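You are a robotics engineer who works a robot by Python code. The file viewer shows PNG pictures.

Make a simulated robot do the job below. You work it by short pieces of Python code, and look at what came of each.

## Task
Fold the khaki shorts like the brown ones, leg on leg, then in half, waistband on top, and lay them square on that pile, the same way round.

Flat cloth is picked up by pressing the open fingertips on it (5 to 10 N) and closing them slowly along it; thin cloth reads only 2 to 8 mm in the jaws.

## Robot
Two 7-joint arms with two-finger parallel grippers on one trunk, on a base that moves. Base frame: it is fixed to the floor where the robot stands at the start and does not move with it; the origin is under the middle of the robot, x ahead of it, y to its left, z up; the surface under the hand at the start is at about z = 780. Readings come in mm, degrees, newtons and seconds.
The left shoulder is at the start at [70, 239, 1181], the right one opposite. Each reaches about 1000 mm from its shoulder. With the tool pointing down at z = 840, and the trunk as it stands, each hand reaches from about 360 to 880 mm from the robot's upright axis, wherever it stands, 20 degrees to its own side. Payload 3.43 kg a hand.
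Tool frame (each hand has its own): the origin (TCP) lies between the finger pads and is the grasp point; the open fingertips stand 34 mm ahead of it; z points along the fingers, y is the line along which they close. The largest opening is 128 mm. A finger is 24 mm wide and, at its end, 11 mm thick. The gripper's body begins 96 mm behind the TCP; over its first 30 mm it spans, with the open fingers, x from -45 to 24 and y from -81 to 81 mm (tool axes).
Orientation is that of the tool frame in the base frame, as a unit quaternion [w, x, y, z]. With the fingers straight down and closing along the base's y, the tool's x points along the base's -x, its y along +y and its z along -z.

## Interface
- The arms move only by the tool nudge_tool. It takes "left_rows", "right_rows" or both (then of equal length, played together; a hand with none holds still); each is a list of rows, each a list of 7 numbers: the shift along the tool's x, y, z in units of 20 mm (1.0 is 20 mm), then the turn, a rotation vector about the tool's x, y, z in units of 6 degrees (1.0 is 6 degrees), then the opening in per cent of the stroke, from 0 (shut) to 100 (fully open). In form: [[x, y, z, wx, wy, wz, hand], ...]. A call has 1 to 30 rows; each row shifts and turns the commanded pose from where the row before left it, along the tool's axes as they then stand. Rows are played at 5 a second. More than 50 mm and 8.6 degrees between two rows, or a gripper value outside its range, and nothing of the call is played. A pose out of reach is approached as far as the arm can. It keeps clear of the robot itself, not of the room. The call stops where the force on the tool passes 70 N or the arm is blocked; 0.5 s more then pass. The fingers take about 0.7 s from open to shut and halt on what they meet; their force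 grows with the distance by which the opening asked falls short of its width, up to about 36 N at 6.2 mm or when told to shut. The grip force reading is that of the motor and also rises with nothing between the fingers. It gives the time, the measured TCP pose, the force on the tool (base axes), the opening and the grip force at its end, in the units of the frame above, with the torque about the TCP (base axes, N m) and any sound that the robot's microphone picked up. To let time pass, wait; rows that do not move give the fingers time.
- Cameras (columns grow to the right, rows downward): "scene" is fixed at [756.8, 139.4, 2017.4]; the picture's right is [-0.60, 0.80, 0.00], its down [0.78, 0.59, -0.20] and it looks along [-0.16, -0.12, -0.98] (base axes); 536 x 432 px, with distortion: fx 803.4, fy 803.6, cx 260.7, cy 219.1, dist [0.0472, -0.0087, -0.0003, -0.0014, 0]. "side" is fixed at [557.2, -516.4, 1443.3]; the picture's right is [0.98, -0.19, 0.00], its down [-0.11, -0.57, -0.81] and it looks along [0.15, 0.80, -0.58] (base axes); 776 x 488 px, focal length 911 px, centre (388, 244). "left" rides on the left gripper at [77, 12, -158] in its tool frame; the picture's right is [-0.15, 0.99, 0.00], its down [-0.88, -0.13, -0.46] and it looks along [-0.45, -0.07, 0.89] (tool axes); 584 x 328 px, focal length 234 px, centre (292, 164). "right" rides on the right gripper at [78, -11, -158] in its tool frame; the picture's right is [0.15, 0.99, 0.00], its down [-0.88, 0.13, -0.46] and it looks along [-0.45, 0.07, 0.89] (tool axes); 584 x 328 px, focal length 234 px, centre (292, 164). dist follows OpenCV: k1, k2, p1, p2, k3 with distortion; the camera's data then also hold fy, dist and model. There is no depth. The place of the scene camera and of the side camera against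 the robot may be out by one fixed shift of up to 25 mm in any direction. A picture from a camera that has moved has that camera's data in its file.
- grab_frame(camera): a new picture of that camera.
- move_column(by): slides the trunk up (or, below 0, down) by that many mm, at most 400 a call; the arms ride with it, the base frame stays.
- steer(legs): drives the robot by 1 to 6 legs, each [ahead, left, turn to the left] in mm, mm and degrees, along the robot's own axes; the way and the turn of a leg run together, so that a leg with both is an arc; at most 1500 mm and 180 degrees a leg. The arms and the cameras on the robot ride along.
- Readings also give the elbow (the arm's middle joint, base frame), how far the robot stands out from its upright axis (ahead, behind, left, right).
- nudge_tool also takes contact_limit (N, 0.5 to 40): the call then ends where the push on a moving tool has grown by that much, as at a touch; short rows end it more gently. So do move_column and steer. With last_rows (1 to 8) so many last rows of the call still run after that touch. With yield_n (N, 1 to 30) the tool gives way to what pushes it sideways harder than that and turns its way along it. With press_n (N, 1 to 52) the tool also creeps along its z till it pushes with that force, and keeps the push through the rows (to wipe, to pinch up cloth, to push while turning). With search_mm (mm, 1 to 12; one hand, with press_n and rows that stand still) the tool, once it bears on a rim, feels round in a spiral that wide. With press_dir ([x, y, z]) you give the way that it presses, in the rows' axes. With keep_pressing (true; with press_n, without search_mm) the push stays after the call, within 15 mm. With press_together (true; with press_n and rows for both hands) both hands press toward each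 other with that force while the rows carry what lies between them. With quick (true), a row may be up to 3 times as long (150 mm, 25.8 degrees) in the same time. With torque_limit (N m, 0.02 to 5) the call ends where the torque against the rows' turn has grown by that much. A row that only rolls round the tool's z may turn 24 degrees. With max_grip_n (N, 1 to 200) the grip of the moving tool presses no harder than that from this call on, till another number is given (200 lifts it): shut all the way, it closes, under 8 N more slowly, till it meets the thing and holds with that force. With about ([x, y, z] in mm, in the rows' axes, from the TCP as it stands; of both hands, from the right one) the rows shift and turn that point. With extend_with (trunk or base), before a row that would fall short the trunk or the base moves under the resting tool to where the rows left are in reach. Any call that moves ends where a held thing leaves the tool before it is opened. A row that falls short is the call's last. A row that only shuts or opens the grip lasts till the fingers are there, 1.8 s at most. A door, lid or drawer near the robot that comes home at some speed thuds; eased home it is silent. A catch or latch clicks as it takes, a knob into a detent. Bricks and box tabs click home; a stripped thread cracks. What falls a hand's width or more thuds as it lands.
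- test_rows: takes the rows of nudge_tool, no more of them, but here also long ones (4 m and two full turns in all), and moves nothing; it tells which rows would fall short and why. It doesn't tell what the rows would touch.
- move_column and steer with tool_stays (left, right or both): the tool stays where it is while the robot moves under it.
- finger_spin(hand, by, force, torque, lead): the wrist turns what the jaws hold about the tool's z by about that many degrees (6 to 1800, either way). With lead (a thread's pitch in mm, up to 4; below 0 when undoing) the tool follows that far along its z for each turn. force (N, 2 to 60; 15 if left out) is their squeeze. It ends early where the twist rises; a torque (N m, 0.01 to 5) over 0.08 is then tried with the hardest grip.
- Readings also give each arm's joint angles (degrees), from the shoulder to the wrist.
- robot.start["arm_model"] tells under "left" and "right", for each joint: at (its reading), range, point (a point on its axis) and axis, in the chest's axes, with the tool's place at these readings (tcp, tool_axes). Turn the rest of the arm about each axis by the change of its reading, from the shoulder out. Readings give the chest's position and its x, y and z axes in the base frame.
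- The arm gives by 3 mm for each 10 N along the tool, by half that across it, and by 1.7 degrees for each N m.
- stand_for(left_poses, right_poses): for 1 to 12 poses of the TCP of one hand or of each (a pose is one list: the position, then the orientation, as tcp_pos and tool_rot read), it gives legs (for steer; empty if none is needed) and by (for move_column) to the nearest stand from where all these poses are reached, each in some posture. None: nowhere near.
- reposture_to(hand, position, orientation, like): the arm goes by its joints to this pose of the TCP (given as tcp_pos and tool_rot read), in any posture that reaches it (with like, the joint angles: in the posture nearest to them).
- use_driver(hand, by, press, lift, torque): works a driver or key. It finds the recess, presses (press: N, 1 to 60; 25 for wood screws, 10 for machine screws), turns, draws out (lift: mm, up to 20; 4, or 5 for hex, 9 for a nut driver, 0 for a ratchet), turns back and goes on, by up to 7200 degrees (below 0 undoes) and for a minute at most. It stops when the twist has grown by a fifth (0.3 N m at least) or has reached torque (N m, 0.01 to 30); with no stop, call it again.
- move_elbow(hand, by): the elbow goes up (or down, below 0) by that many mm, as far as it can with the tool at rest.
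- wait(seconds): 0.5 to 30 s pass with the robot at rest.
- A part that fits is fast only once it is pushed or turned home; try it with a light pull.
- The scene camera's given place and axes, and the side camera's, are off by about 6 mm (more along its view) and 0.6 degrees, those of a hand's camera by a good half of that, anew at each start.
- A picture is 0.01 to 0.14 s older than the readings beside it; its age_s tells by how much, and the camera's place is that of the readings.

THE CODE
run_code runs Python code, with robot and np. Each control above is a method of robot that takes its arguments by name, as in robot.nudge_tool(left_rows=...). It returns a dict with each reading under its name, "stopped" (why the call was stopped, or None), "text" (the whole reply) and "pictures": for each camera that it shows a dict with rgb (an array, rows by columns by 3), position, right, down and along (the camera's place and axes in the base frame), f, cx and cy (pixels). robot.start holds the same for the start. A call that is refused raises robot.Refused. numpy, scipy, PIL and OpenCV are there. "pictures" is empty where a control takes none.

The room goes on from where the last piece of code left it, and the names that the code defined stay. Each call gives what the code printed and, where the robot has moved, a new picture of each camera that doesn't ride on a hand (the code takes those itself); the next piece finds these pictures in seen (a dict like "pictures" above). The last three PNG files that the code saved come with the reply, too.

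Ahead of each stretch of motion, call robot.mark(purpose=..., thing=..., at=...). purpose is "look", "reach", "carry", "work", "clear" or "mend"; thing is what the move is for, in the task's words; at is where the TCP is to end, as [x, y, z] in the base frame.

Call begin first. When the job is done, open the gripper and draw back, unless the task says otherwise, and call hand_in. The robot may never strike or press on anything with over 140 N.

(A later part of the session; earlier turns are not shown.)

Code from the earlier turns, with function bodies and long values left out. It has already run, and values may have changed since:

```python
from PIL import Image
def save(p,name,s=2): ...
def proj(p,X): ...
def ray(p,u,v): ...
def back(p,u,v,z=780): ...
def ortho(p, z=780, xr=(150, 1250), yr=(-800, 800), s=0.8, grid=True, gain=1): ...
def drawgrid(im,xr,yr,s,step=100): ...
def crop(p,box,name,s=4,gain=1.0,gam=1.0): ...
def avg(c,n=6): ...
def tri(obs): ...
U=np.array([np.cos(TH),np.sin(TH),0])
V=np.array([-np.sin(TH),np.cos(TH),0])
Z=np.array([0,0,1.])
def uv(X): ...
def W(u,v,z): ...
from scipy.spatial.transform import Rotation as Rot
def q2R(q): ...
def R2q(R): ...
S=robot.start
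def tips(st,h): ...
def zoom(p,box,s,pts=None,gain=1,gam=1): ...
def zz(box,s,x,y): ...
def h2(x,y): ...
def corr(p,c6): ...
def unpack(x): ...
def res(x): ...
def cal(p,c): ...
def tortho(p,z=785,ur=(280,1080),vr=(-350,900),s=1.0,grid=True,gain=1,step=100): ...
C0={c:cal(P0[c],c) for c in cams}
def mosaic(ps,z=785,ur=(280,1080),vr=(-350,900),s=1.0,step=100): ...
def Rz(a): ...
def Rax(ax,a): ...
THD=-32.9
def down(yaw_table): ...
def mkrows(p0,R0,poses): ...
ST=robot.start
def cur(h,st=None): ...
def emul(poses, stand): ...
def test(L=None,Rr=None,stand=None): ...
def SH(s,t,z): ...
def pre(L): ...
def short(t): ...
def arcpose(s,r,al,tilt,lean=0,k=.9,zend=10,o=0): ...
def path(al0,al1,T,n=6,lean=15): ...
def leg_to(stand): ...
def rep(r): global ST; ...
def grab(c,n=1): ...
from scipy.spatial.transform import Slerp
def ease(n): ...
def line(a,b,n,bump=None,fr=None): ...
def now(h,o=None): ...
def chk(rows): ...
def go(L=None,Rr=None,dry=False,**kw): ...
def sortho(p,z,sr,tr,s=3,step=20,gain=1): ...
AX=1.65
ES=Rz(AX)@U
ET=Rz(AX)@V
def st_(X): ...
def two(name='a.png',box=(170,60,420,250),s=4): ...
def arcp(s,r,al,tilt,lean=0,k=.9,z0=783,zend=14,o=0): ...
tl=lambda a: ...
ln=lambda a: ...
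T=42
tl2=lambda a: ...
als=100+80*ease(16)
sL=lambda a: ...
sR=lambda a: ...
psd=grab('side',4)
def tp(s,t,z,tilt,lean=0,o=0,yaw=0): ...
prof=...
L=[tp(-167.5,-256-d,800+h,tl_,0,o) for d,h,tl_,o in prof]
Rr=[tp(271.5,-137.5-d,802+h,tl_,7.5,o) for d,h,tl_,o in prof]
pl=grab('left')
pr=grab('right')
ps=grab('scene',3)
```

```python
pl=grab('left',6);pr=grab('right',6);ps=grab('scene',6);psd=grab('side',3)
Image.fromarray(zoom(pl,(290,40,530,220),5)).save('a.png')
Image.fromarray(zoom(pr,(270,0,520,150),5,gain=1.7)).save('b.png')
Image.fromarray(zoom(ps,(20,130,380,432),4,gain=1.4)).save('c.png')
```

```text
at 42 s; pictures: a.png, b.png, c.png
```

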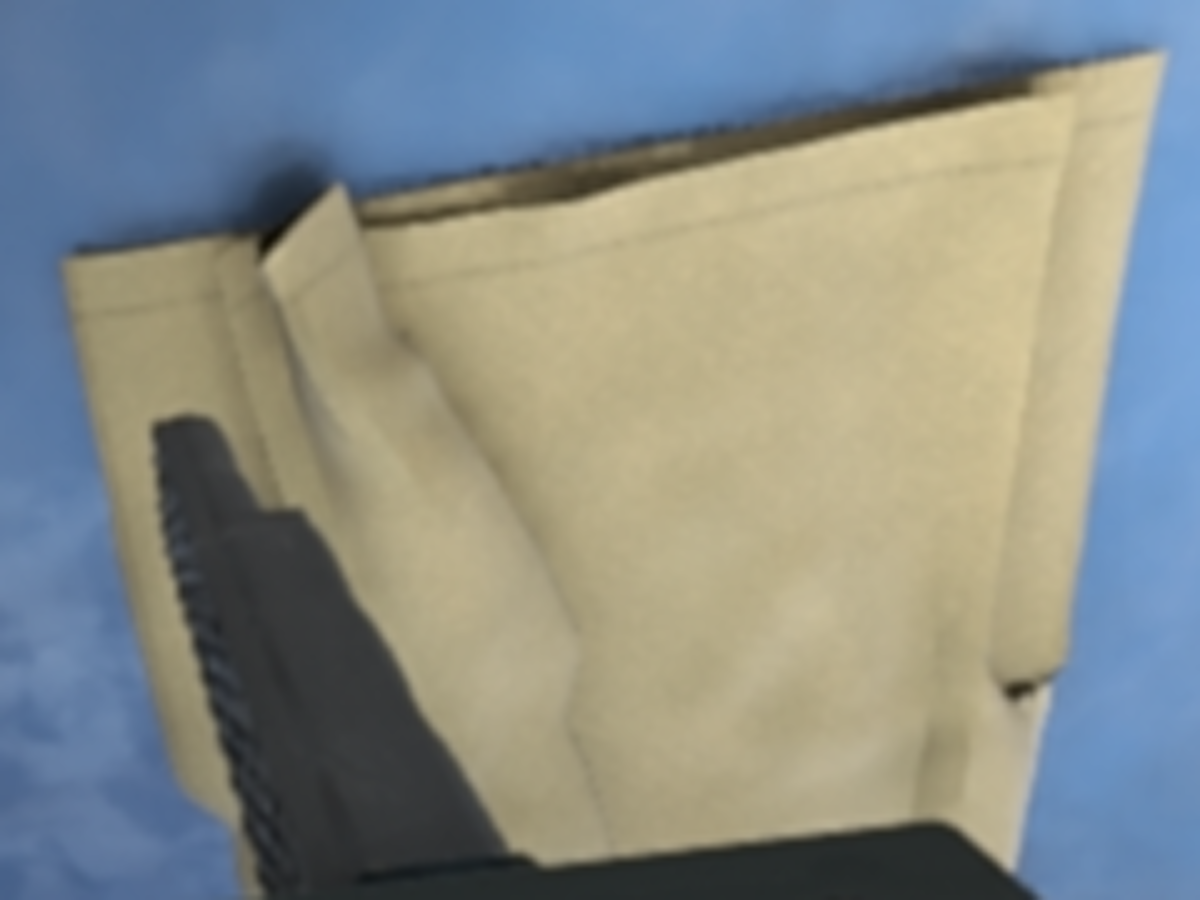

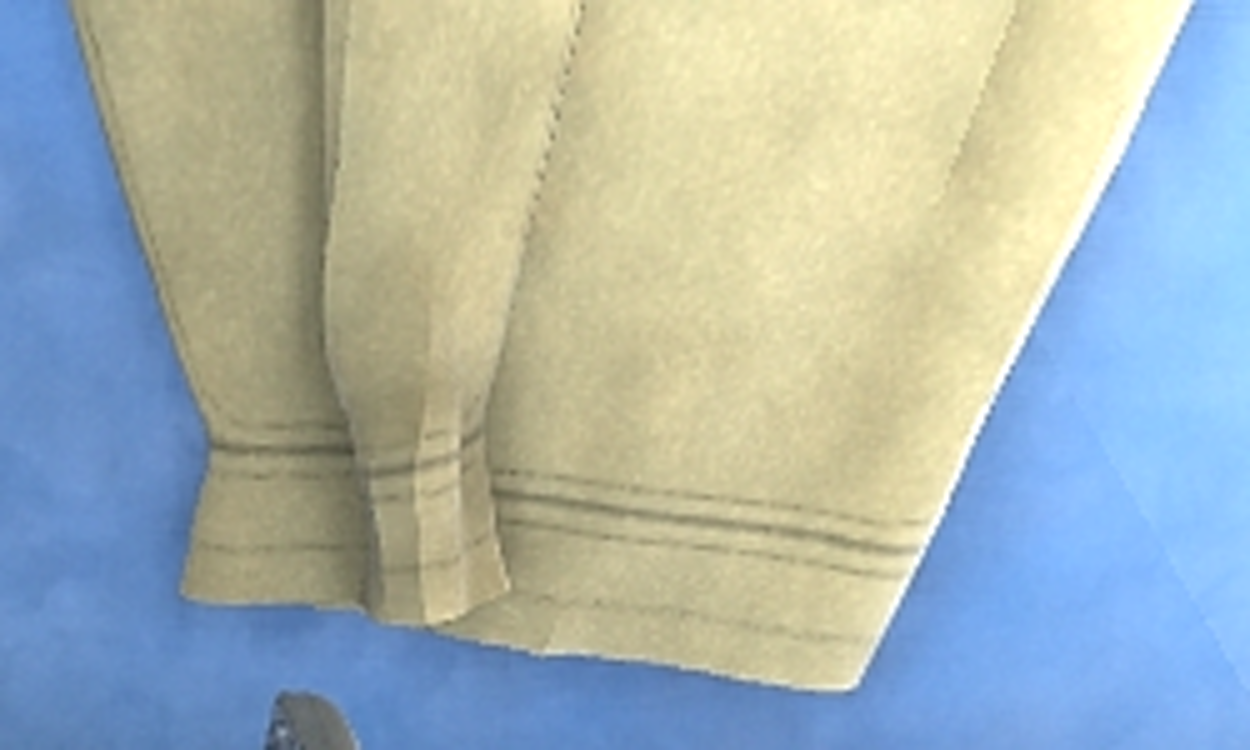

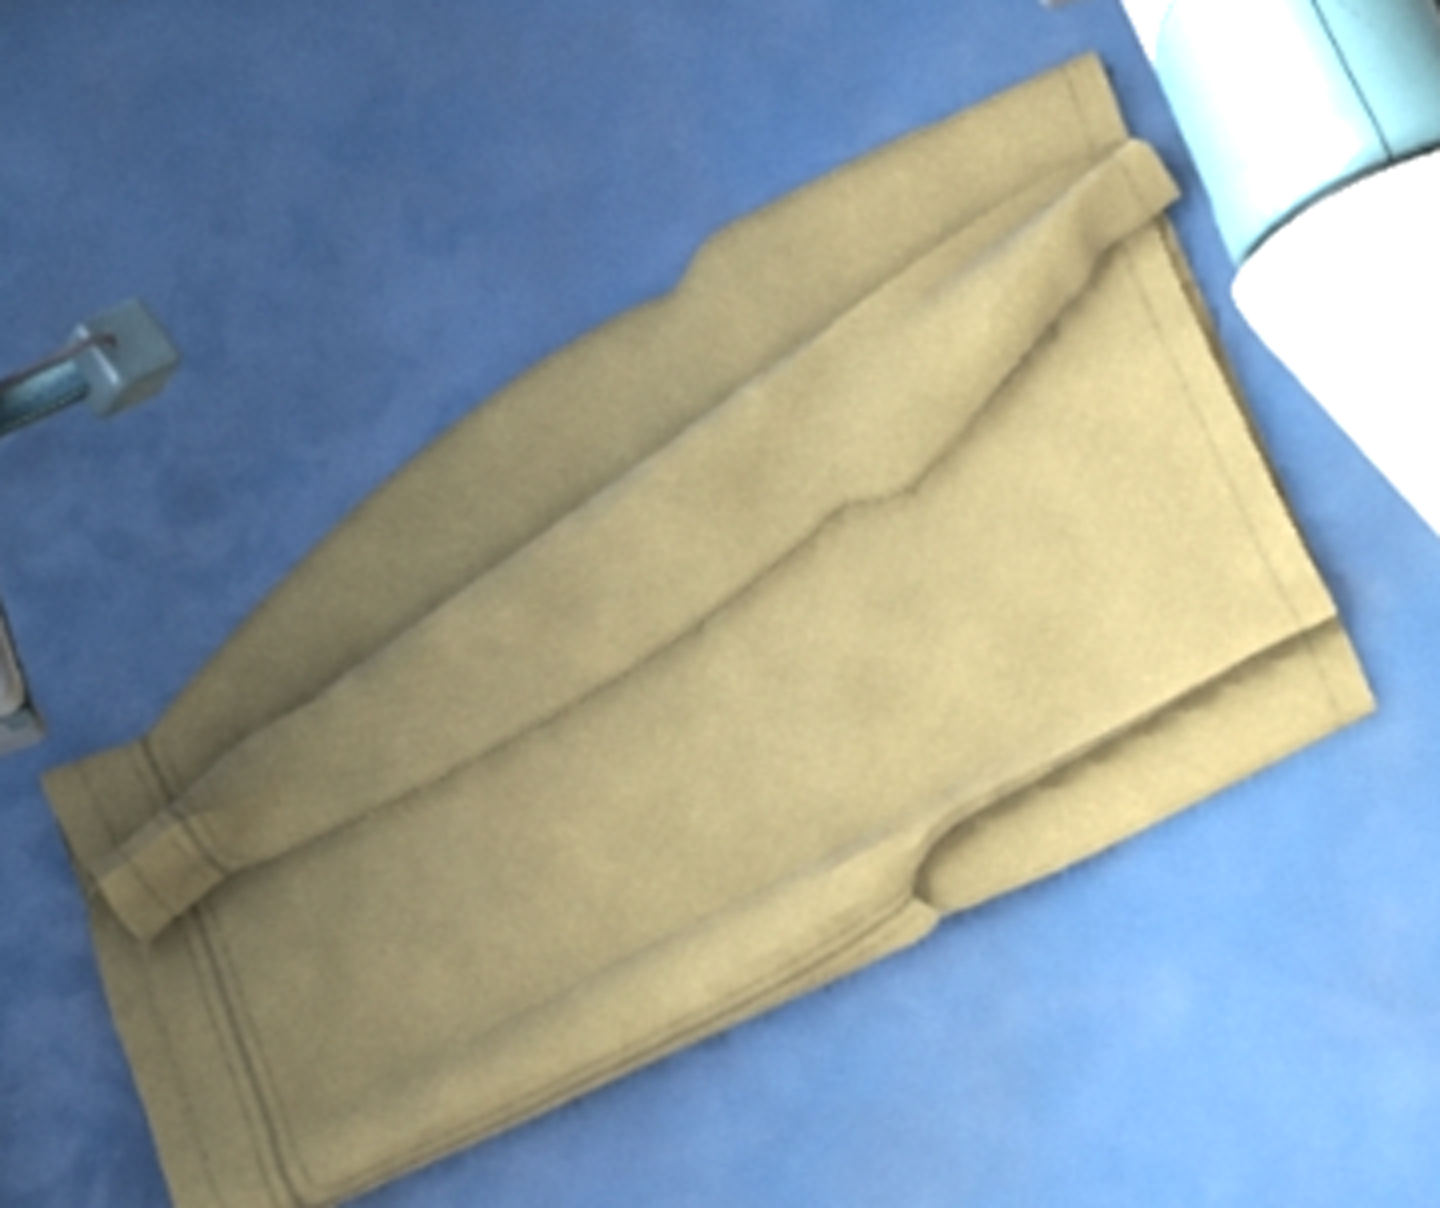

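```python
Lz=lambda a,b:(pl,*zz((290,40),5,a,b));Rz_=lambda a,b:(pr,*zz((270,0),5,a,b));Sz=lambda a,b:(ps,*zz((20,130),4,a,b))
for n,o in dict(low_hem_out=[Lz(62,260),Sz(1095,50)],low_hem_in=[Lz(1166,50),Sz(1377,708)],up_hem_in=[Lz(1078,92),Sz(1337,612)],flap_hem=[Lz(340,182),Sz(1182,192)],crease_hem=[Lz(262,265),Sz(1133,138)],flap_bulge=[Lz(582,645),Sz(912,488)],flap_notch=[Lz(567,715),Sz(842,508)],low_notch=[Lz(180,790),Sz(712,235)],crotch=[Lz(1020,690),Sz(915,897)],
   low_waist=[Rz_(180,598),Sz(42,776)],low_seam=[Rz_(212,443),Sz(145,740)],flap_waist=[Rz_(512,592),Sz(147,943)],flap_seam=[Rz_(485,430),Sz(226,876)],main_seam=[Rz_(497,495),Sz(200,905)],crease_seam=[Rz_(368,472),Sz(172,812)]).items():
    X,e=tri(o);print(n,st_(X),e)
```

```text
low_hem_out [-184.2 -315.4  783.9] [0.5 0.5]
low_hem_in [-188.4  -33.5  784. ] [0. 0.]
up_hem_in [-185.5  -71.5  802.4] [0.2 0.2]
flap_hem [-193.1 -246.9  793.9] [0.2 0.2]
crease_hem [-180.5 -270.6  809.3] [0.2 0.2]
flap_bulge [ -51.2 -176.2  794.3] [1.6 1.6]
flap_notch [ -24.1 -178.4  791.7] [0.7 0.7]
low_notch [ -15.1 -299.6  783.8] [0.4 0.4]
crotch [ 5.00e-01 -2.93e+01  7.89e+02] [1.4 1.4]
low_waist [ 295.9 -193.3  777.9] [1.1 1.1]
low_seam [ 255.5 -192.6  772.9] [0. 0.]
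flap_waist [ 271.6 -116.   806.5] [0.7 0.7]
flap_seam [ 238.7 -130.3  791.4] [0.6 0.6]
main_seam [ 251.5 -123.3  795.1] [0.7 0.7]
crease_seam [ 249.1 -158.9  800.5] [0.3 0.3]
at 42 s; pictures: none, as the robot has not moved
```

```python
ca=np.radians(14);dC=np.array([np.cos(ca),np.sin(ca)]);nC=np.array([np.sin(ca),-np.cos(ca)])
cR=np.array([145,-191.]);cL=np.array([-65,-243.5])
def sw(c,d,z,o=100):
    q=c+d*nC;return tp(q[0],q[1],z,0,0,o,104)
def spline(keys,n,fr=None):
    # keys: poses; Catmull-like chord-length spline through the positions, rotation and opening linear between keys
    from scipy.interpolate import PchipInterpolator
    ps_=np.array([k[0] for k in keys]);ang=[np.degrees(Rot.from_matrix(keys[i][1].T@keys[i+1][1]).magnitude()) for i in range(len(keys)-1)]
    seg=np.maximum(np.linalg.norm(np.diff(ps_,axis=0),axis=1),np.array(ang)*4.5)+1e-3
    u=np.r_[0,np.cumsum(seg)]/seg.sum();f=PchipInterpolator(u,ps_);sl=Slerp(u,Rot.from_matrix([k[1] for k in keys]))
    fr=ease(n) if fr is None else fr
    return [(f(min(x,1)),sl(min(x,1)).as_matrix(),float(np.interp(x,u,[k[2] for k in keys]))) for x in fr]
L=line(now('left'),sw(cL,-88,822),16)
Rr=line(now('right'),sw(cR,-84,822),16)
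robot.mark(purpose='mend',thing='turned-back outer edge of the top leg of the khaki shorts',at=[float(v) for v in sw(cL,85,830)[0]])
prof=[(-3,808),(-1,797),(3,790),(10,788.5),(22,788.5),(36,788.5),(50,788.5),(64,788.5),(78,788.5),(92,788.5),(106,788.5),(120,789),(134,790.5),(148,794),(160,802),(169,815),(174,832),(175,845)]
L2=[sw(cL,-85+d,z) for d,z in prof];R2=[sw(cR,-81+d,z) for d,z in prof]
go(L+L2[:14],Rr+R2[:14],dry=True)
r=go(L,Rr)
pl=grab('left');pr=grab('right');save(pl,'left.png',2);save(pr,'right.png',2)
go(L2,R2,dry=True)
```

```text
steps [(np.float64(15.0), np.float64(7.2)), (np.float64(14.4), np.float64(7.3))] | every row is in reach
steps [(np.float64(15.0), np.float64(7.2)), (np.float64(13.8), np.float64(7.3))] | every row is in reach
t 46.3 stopped None
left tcp uv [485.8 350.2 855.3] tip s,t,z [ -87.  -159.   821.3] F [0.3, 0.0, -1.0] open 98.7 grip 0.1 q [85.7, 14.6, -98.7, 103.9, -96.3, 81.4, -18.5]
right tcp uv [696.  405.6 855.1] tip s,t,z [ 124.7 -109.7  821.1] F [0.4, 0.2, 0.1] open 98.7 grip 0.0 q [83.1, 15.7, -91.7, 65.5, 85.4, -84.2, -21.5]
base [41.7 66.2] 34.3 chest z 1181.9
  > left joints allow a turn about the tool's z of: [150.0, -190.0]
  > right joints allow a turn about the tool's z of: [190.0, -150.0]
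steps [(np.float64(17.7), np.float64(0.2)), (np.float64(17.7), np.float64(0.3))] | every row is in reach
at 46 s; pictures: scene, side, left.png, right.png
```

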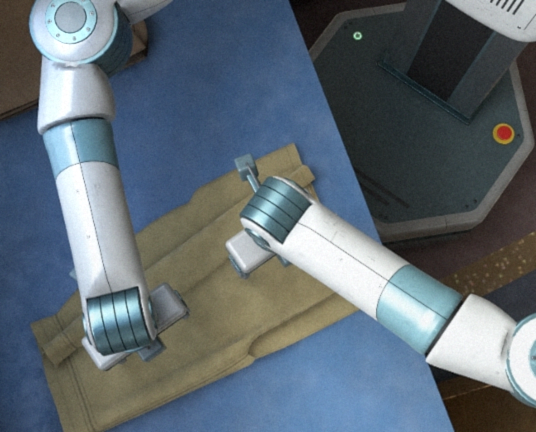

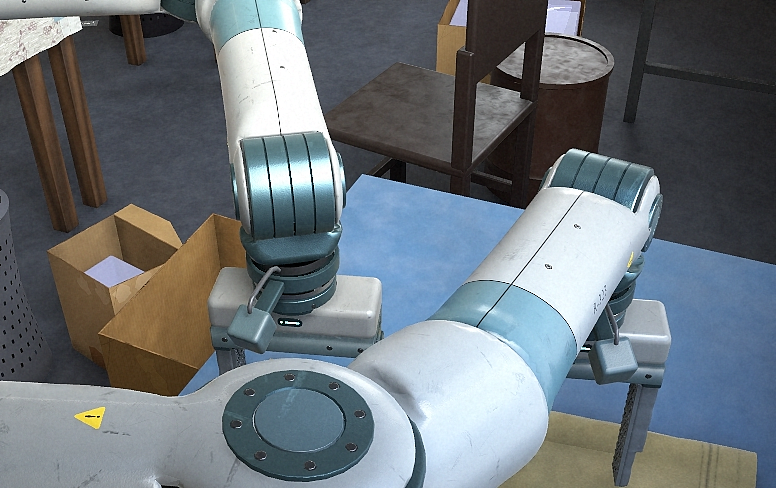

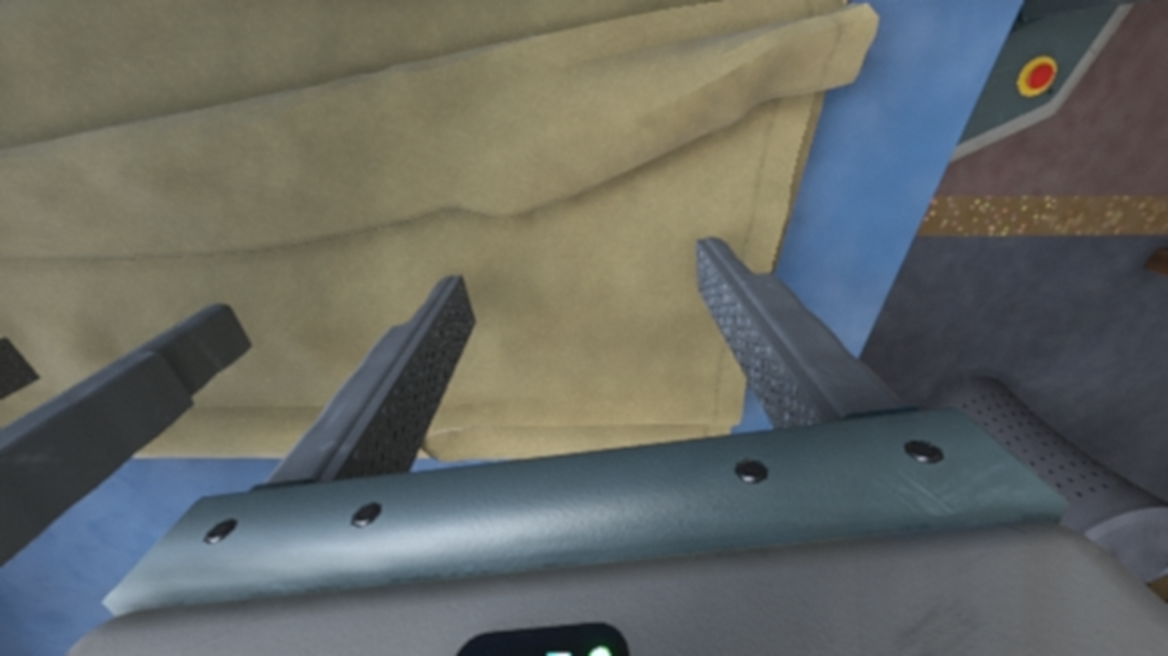

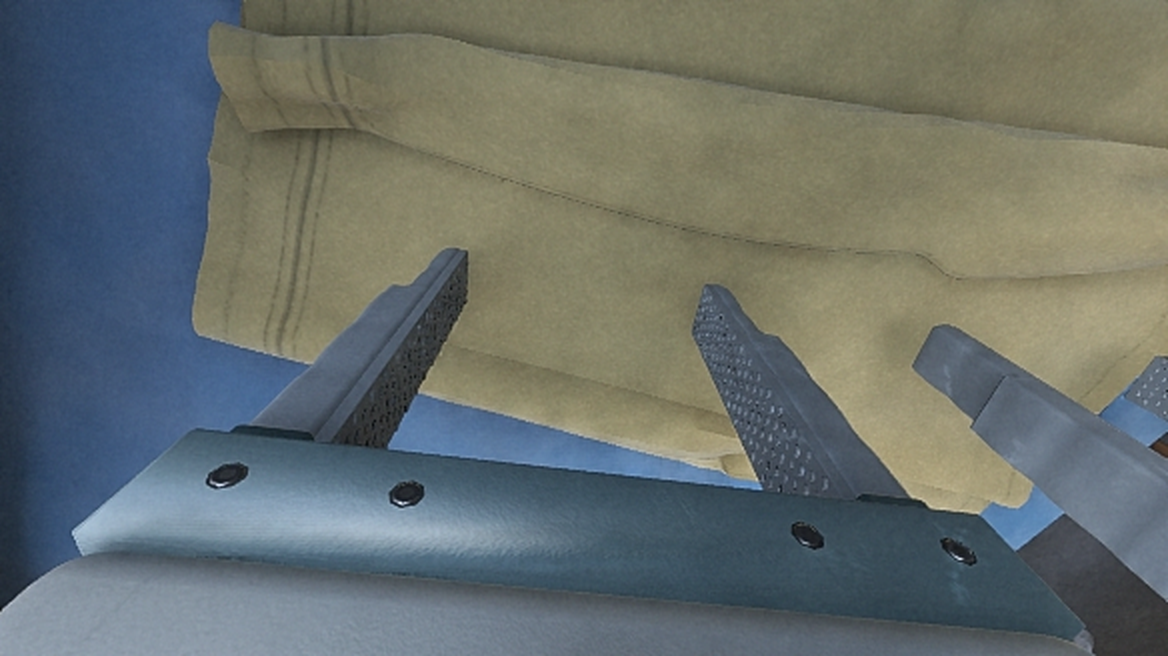

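```python
r=go(L2[:7],R2[:7])
pl=grab('left');pr=grab('right');save(pl,'left.png',2);save(pr,'right.png',2)
```

```text
steps [(np.float64(14.0), np.float64(0.2)), (np.float64(14.0), np.float64(0.3))] | every row is in reach
t 48.4 stopped None
left tcp uv [501.  300.7 821.9] tip s,t,z [ -73.2 -208.9  787.9] F [0.4, 0.6, -0.4] open 98.7 grip 0.0 q [82.9, 7.8, -100.6, 99.7, -98.9, 79.8, -15.2]
right tcp uv [710.1 354.  822.9] tip s,t,z [ 137.5 -161.4  788.9] F [-0.3, -0.2, 0.8] open 98.7 grip 0.1 q [80.9, 22.8, -93.3, 72.4, 83.9, -80.8, -21.2]
base [41.7 66.2] 34.3 chest z 1182.3
  > left joints allow a turn about the tool's z of: [150.0, -190.0]
  > right joints allow a turn about the tool's z of: [190.0, -150.0]
at 48 s; pictures: scene, side, left.png, right.png
```

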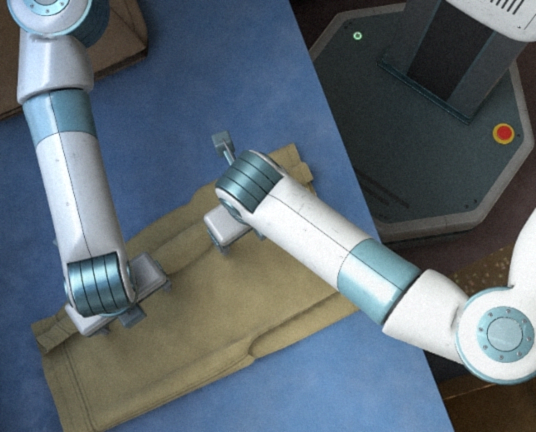

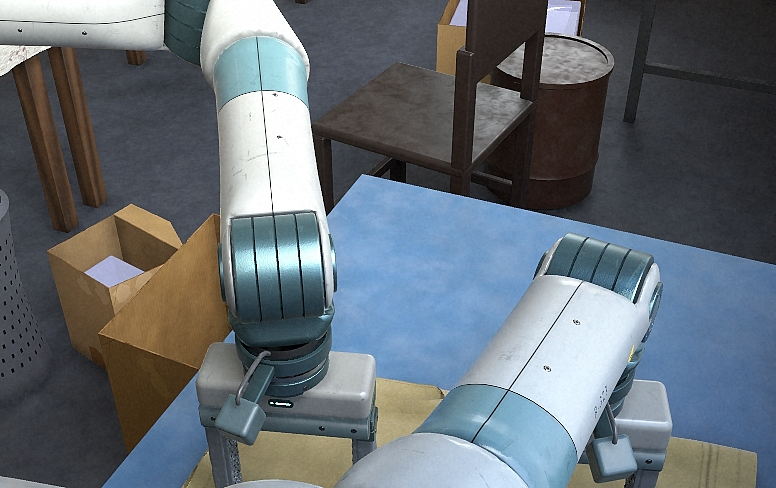

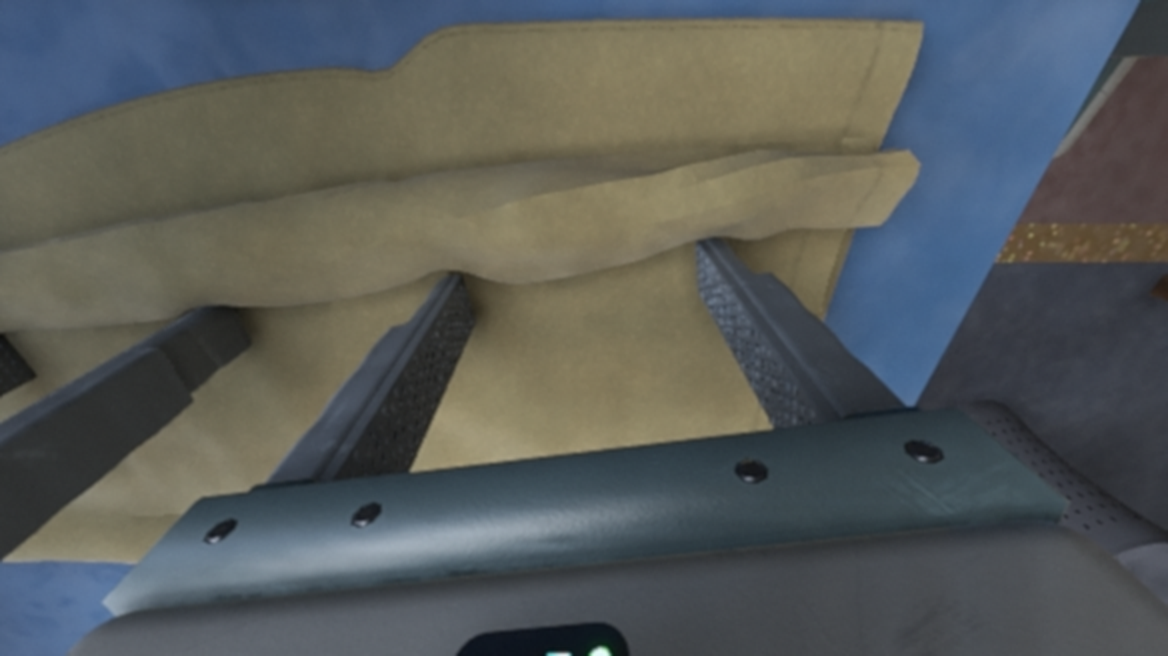

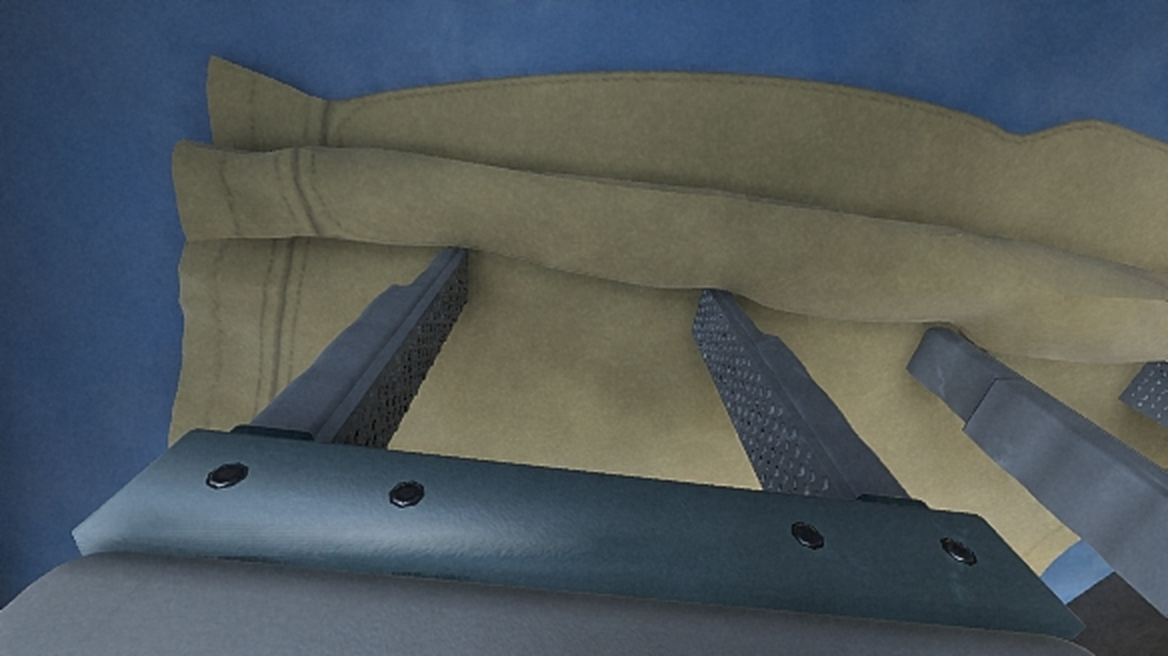

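```python
r=go(L2[7:12],R2[7:12])
pl=grab('left');pr=grab('right');save(pl,'left.png',2);save(pr,'right.png',2)
```

```text
steps [(np.float64(14.6), np.float64(0.2)), (np.float64(14.0), np.float64(0.3))] | every row is in reach
t 50.1 stopped None
left tcp uv [519.4 231.8 823.1] tip s,t,z [ -56.8 -278.   789.1] F [0.0, 0.2, -0.9] open 98.7 grip 0.0 q [82.2, -1.2, -100.0, 94.7, -98.9, 81.1, -11.3]
right tcp uv [728.6 287.2 822.6] tip s,t,z [ 153.8 -228.9  788.6] F [0.3, 0.5, 0.1] open 98.7 grip 0.0 q [80.3, 31.5, -92.6, 80.0, 83.2, -81.1, -22.1]
base [41.7 66.2] 34.3 chest z 1182.3
  > left joints allow a turn about the tool's z of: [160.0, -190.0]
  > right joints allow a turn about the tool's z of: [190.0, -150.0]
at 50 s; pictures: scene, side, left.png, right.png
```

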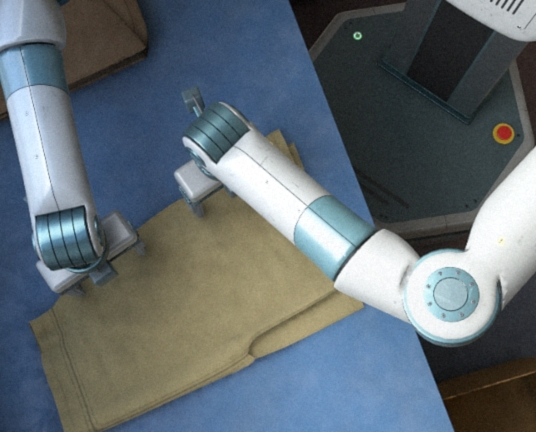

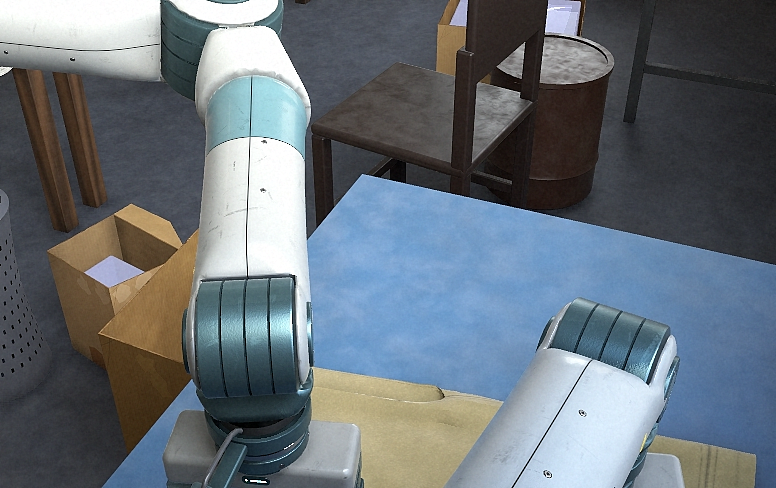

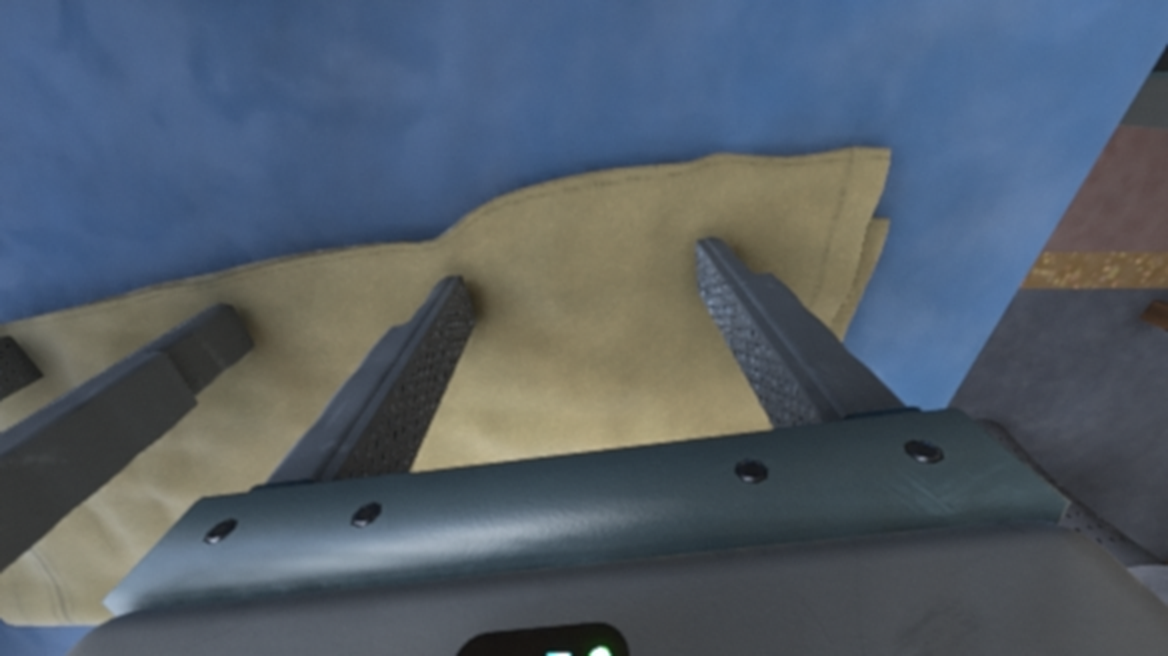

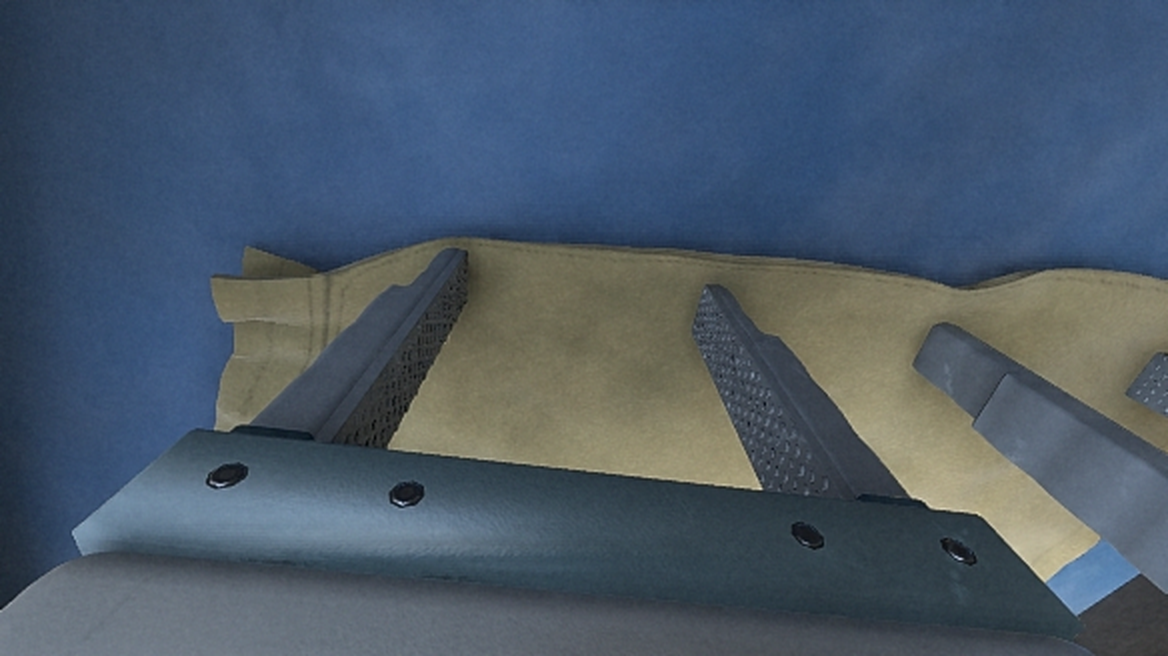

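```python
OP2=60
kL=[now('left',100),tp(-52,-270,835,0,0,95,103),tp(-30,-150,880,0,0,78,96),tp(52,-48,875,0,0,OP2,90)]
kR=[now('right',100),tp(154,-232,835,0,0,95,103),tp(135,-243,872,0,0,78,96),tp(52,-250,875,0,0,OP2,90)]
L=spline(kL,15);Rr=spline(kR,15,fr=np.r_[.04,.11,.2,.28,.35,.41,.47,.53,.6,.68,.77,.86,.93,.98,1])
print([ (np.round(st_(a[0])-st_(b[0]))[:2]).tolist() for a,b in zip(L,Rr)])
robot.mark(purpose='reach',thing='middle line of the khaki shorts, at both edges',at=[float(v) for v in SH(52,-48,820)])
r=go(L,Rr)
pl=grab('left',3);pr=grab('right',3);ps=grab('scene',3);save(pl,'left.png',2);save(pr,'right.png',2)
Image.fromarray(np.hstack([sortho(p,790,(-260,330),(-400,60),1.3,50,1.3) for p in (ps,pl,pr)])).save('a.png')
```

```text
[[-210.0, -48.0], [-209.0, -44.0], [-206.0, -37.0], [-203.0, -24.0], [-198.0, -1.0], [-190.0, 27.0], [-180.0, 57.0], [-168.0, 84.0], [-151.0, 106.0], [-129.0, 126.0], [-101.0, 146.0], [-70.0, 164.0], [-38.0, 182.0], [-12.0, 196.0], [0.0, 202.0]]
steps [(np.float64(27.3), np.float64(1.2)), (np.float64(17.2), np.float64(2.0))] | every row is in reach
t 53.7 stopped None
left tcp uv [620.4 465.6 909.1] tip s,t,z [ 50.9 -47.5 875.1] F [-0.1, 0.0, -1.4] open 59.7 grip 0.0 q [88.5, 9.0, -93.8, 68.1, -89.9, 85.6, -63.2]
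right tcp uv [627.3 262.8 909.8] tip s,t,z [  52.  -250.3  875.8] F [-0.1, -0.6, 0.8] open 60.8 grip 0.2 q [86.4, 36.5, -90.9, 104.4, 86.3, -87.7, 10.6]
base [41.7 66.2] 34.3 chest z 1185.3
  > left joints allow a turn about the tool's z of: [100.0, -230.0]
  > right joints allow a turn about the tool's z of: [160.0, -180.0]
at 54 s; pictures: scene, side, left.png, right.png, a.png
```

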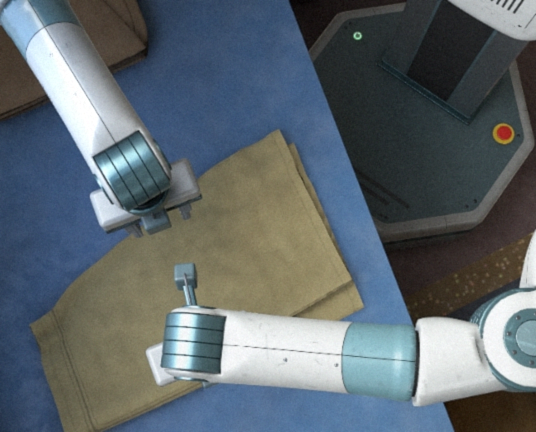

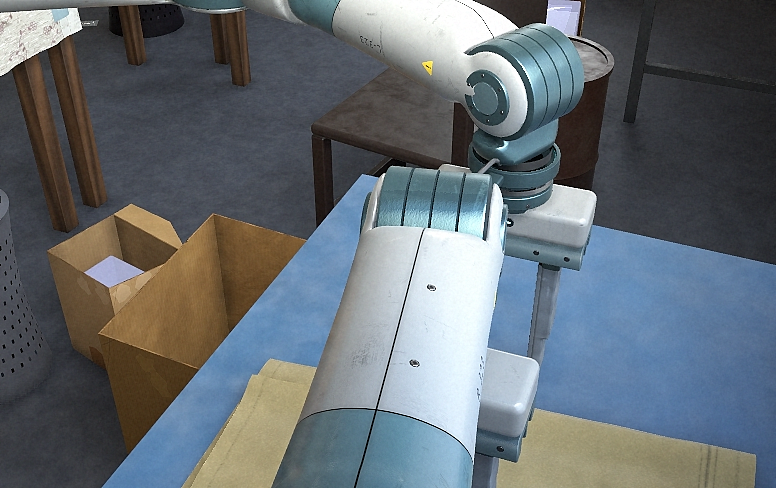

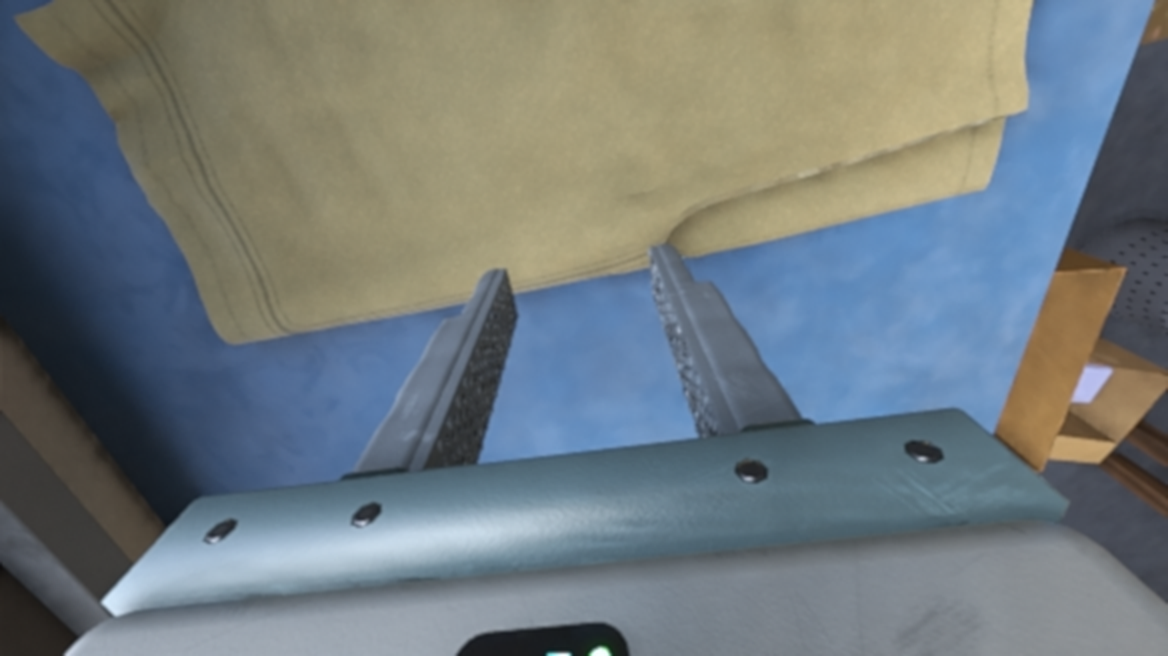

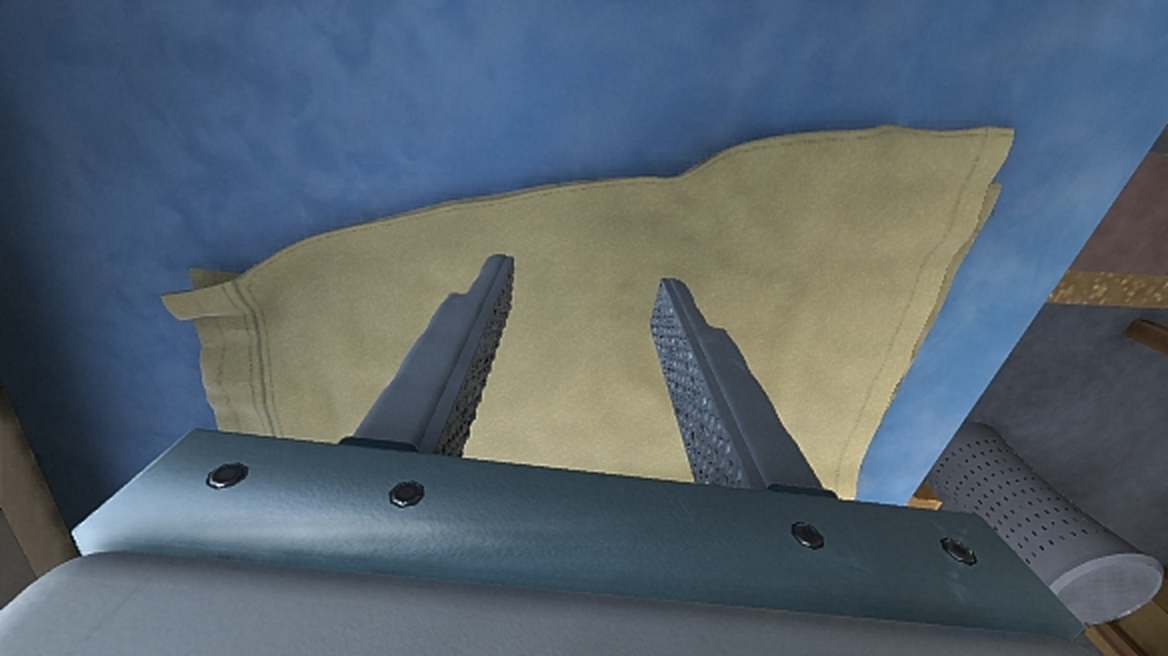

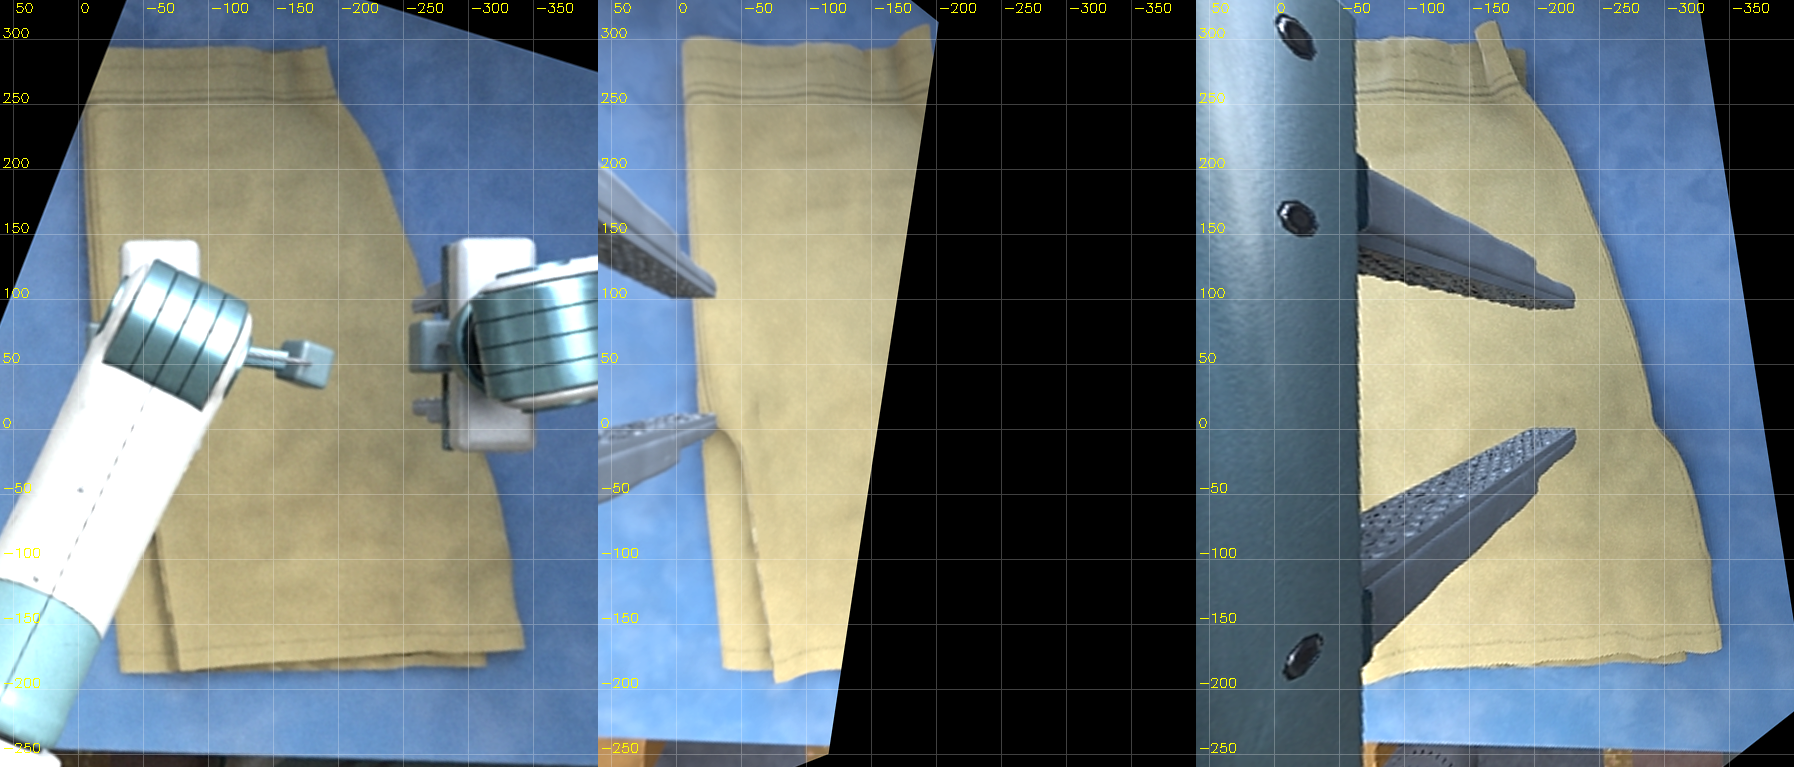

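```python
# pose of the left hand camera when the picture with the right-hand wall was taken (hand over the hem corner)
pp,RR,_=tp(-167.3,-340.7,896.2,4,0)
def handcam(h,p,R):
    p0,R0=cur(h,S);c=C0[h];M=R@R0.T
    q=dict(c);q['position']=p+M@(c['position']-p0)
    for k in('right','down','along'):q[k]=M@c[k]
    return q
cl=handcam('left',pp,RR)
for a,b in [(255,90),(225,5),(228,93),(190,3)]: print('skirting',uv(back(cl,*h2(a,b),0)))
print('table right edge?',[uv(back(cl,*h2(a,b),780)) for a,b in [(0,600),(60,655),(0,127)]])
for a,b in [(91,498),(89,527),(134,468),(135,568)]: print('pile',uv(back(cl,*h2(a,b),803)))
print('RHo check',st_(back(cl,*h2(606,183),784)))
```

```text
skirting [ 261.9 -411.     0. ]
skirting [ 121.8 -403.5    0. ]
skirting [ 260.5 -464.2    0. ]
skirting [ 111.8 -463.4    0. ]
table right edge? [array([ 684.2, -402.4,  780. ]), array([ 773.9, -404.5,  780. ]), array([ 314.4, -143.5,  780. ])]
pile [ 564.2 -225.   803. ]
pile [ 592.4 -243.8  803. ]
pile [ 542.4 -179.7  803. ]
pile [ 644.1 -236.7  803. ]
RHo check [-186.2 -314.6  784. ]
at 54 s; pictures: none, as the robot has not moved
```

```python
print('right elbow now',uv(np.array(ST['right_elbow'])),'left',uv(np.array(ST['left_elbow'])))
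PA=7.0;EA=Rz(PA)@U;EB=-(Rz(PA)@V);PO=W(857,9,0)      # pile frame: origin at far end of the cross fold; a away from robot, b toward the waistband
def PL(a,b,z): return PO+a*EA+b*EB+z*Z
def ab(X): d=X-PO;return np.round([d@EA,d@EB,X[2]],1)
def pp_(a,b,z,tilt,lean=0,o=0):
    R=Rax(EA,-tilt)@Rax(-EB,-lean)@down(PA)
    return (PL(a,b,z)-34*R[:,2],R,o)
print('fingers point along b:',pp_(0,0,0,30)[1][:,2]@EB,'lean along a',pp_(0,0,0,0,20)[1][:,2]@EA)
def elbow_worst(stand,pose,h='right'):
    c=W(stand[0],stand[1],0);M=Rz(THD+stand[2])
    Sx=c+M@np.array([68,-239 if h=='right' else 239,1181]);Wc=pose[0]-236*pose[1][:,2]
    d=np.linalg.norm(Wc-Sx);e=(Wc-Sx)/d;a=(429.6**2-338**2+d*d)/(2*d);r=np.sqrt(max(429.6**2-a*a,0))
    n=-V-(-V@e)*e;n/=np.linalg.norm(n)
    return round(d),uv(Sx+a*e+r*n).round()
def drape(n=6,T0_=25,T1=55,lean=12):
    L=[];Rr=[]
    for f in np.linspace(0,1,n):
        b=245-230*f;z=1030-200*f**1.5;t=T0_+(T1-T0_)*f
        L.append(pp_(-26,b,z,t,lean*(1-f)));Rr.append(pp_(-236,b,z,t,0))
    return L,Rr
for st in [(80,280,-40),(80,280,-30),(80,240,-30),(80,240,-40),(90,200,-30),(90,250,-20),(90,300,-45)]:
    L,Rr=drape()
    print(st,short(test(L,Rr,st)['text']),[elbow_worst(st,q) for q in (Rr[0],Rr[2],Rr[-1])],elbow_worst(st,L[0],'left')[0])
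```

```text
right elbow now [ 663.8  -74.3 1160. ] left [ 300.   576.4 1170. ]
fingers point along b: 0.49999999999999994 lean along a 0.34202014332566866
(80, 280, -40) every row is in reach [(697, array([ 310., -215., 1228.])), (646, array([ 334., -188., 1189.])), (663, array([ 374.,  -58., 1056.]))] 755
(80, 280, -30) left  row 1 (row 1: the arm is stretched; short by 46.0 mm and 5.0 de [(654, array([ 323., -261., 1227.])), (604, array([ 359., -224., 1189.])), (628, array([ 408.,  -88., 1049.]))] 798
(80, 240, -30) every row is in reach [(644, array([ 334., -289., 1229.])), (602, array([ 375., -242., 1189.])), (638, array([ 417.,  -94., 1046.]))] 769
(80, 240, -40) right row 6 (row 6: joint 2, 6 at its end (1 is at the shoulder); short by 10.0 mm and 1.0 de [(686, array([ 318., -246., 1229.])), (644, array([ 347., -207., 1189.])), (672, array([ 381.,  -65., 1054.]))] 726
(90, 200, -30) every row is in reach [(626, array([ 351., -322., 1230.])), (593, array([ 397., -263., 1190.])), (642, array([ 431., -104., 1042.]))] 734
(90, 250, -20) left  row 1, 2 (row 1: the arm is stretched; short by 75.0 mm and 10.0 d [(594, array([ 351., -321., 1227.])), (550, array([ 405., -270., 1190.])), (590, array([ 458., -119., 1037.]))] 812
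(90, 300, -45) every row is in reach [(715, array([ 305., -180., 1228.])), (659, array([ 321., -164., 1189.])), (666, array([ 361.,  -45., 1059.]))] 742
at 54 s; pictures: scene, side
```

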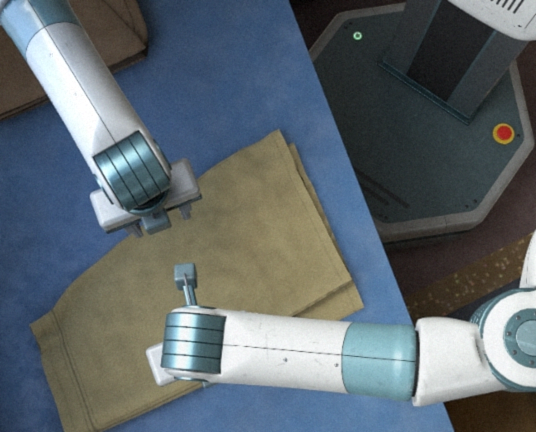

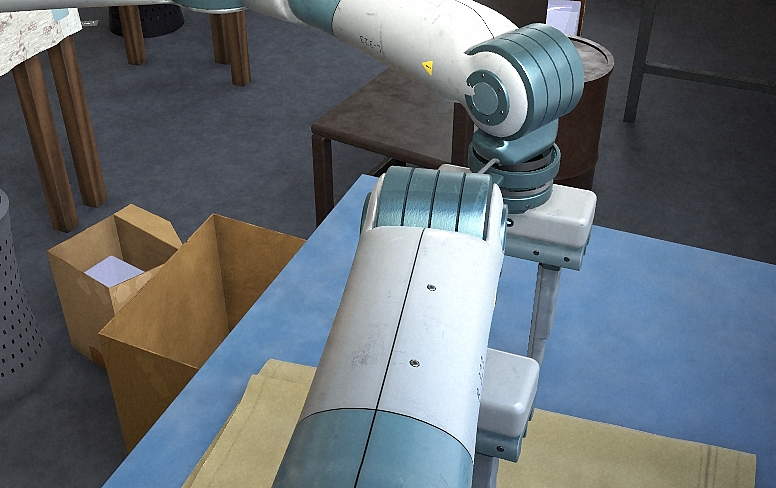

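```python
OP2=66
YW=91.7
gl=tp(50,-39,797,0,0,OP2,YW);gr=tp(56.3,-248,797,0,0,OP2,YW)
r=go(line(now('left'),gl,6),line(now('right'),gr,6))
still=[[0,0,0,0,0,0,OP2/1.28]]
r=robot.nudge_tool(left_rows=still*8,right_rows=still*8,press_n=8);rep(r)
pl=grab('left');pr=grab('right');save(pl,'left.png',2);save(pr,'right.png',2)
```

```text
steps [(np.float64(17.9), np.float64(0.3)), (np.float64(17.9), np.float64(0.4))] | every row is in reach
t 55.5 stopped None
left tcp uv [619.9 473.9 831. ] tip s,t,z [ 50.7 -38.9 797. ] F [0.6, 0.2, -1.0] open 65.5 grip 0.1 q [82.7, 8.5, -96.3, 65.0, -93.8, 80.2, -63.8]
right tcp uv [631.8 265.1 830.6] tip s,t,z [  56.7 -248.2  796.6] F [-0.4, 0.0, 0.6] open 64.0 grip 0.0 q [79.7, 35.3, -93.3, 100.9, 79.6, -82.7, 7.7]
base [41.7 66.2] 34.3 chest z 1185.3
  > left joints allow a turn about the tool's z of: [100.0, -240.0]
  > right joints allow a turn about the tool's z of: [170.0, -180.0]
t 57.4 stopped None
left tcp uv [620.1 473.7 818.9] tip s,t,z [ 50.9 -39.  784.9] F [-0.4, 0.0, 9.3] open 65.5 grip 0.5 q [81.7, 7.9, -96.7, 63.6, -94.3, 79.6, -64.4]
right tcp uv [631.2 265.3 818.7] tip s,t,z [  56.1 -248.   784.7] F [-0.2, -0.1, 7.7] open 64.0 grip 0.0 q [78.5, 35.0, -93.5, 100.1, 78.7, -81.9, 7.3]
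base [41.7 66.1] 34.3 chest z 1185.3
  > left joints allow a turn about the tool's z of: [100.0, -240.0]
  > right joints allow a turn about the tool's z of: [170.0, -180.0]
at 57 s; pictures: scene, side, left.png, right.png
```

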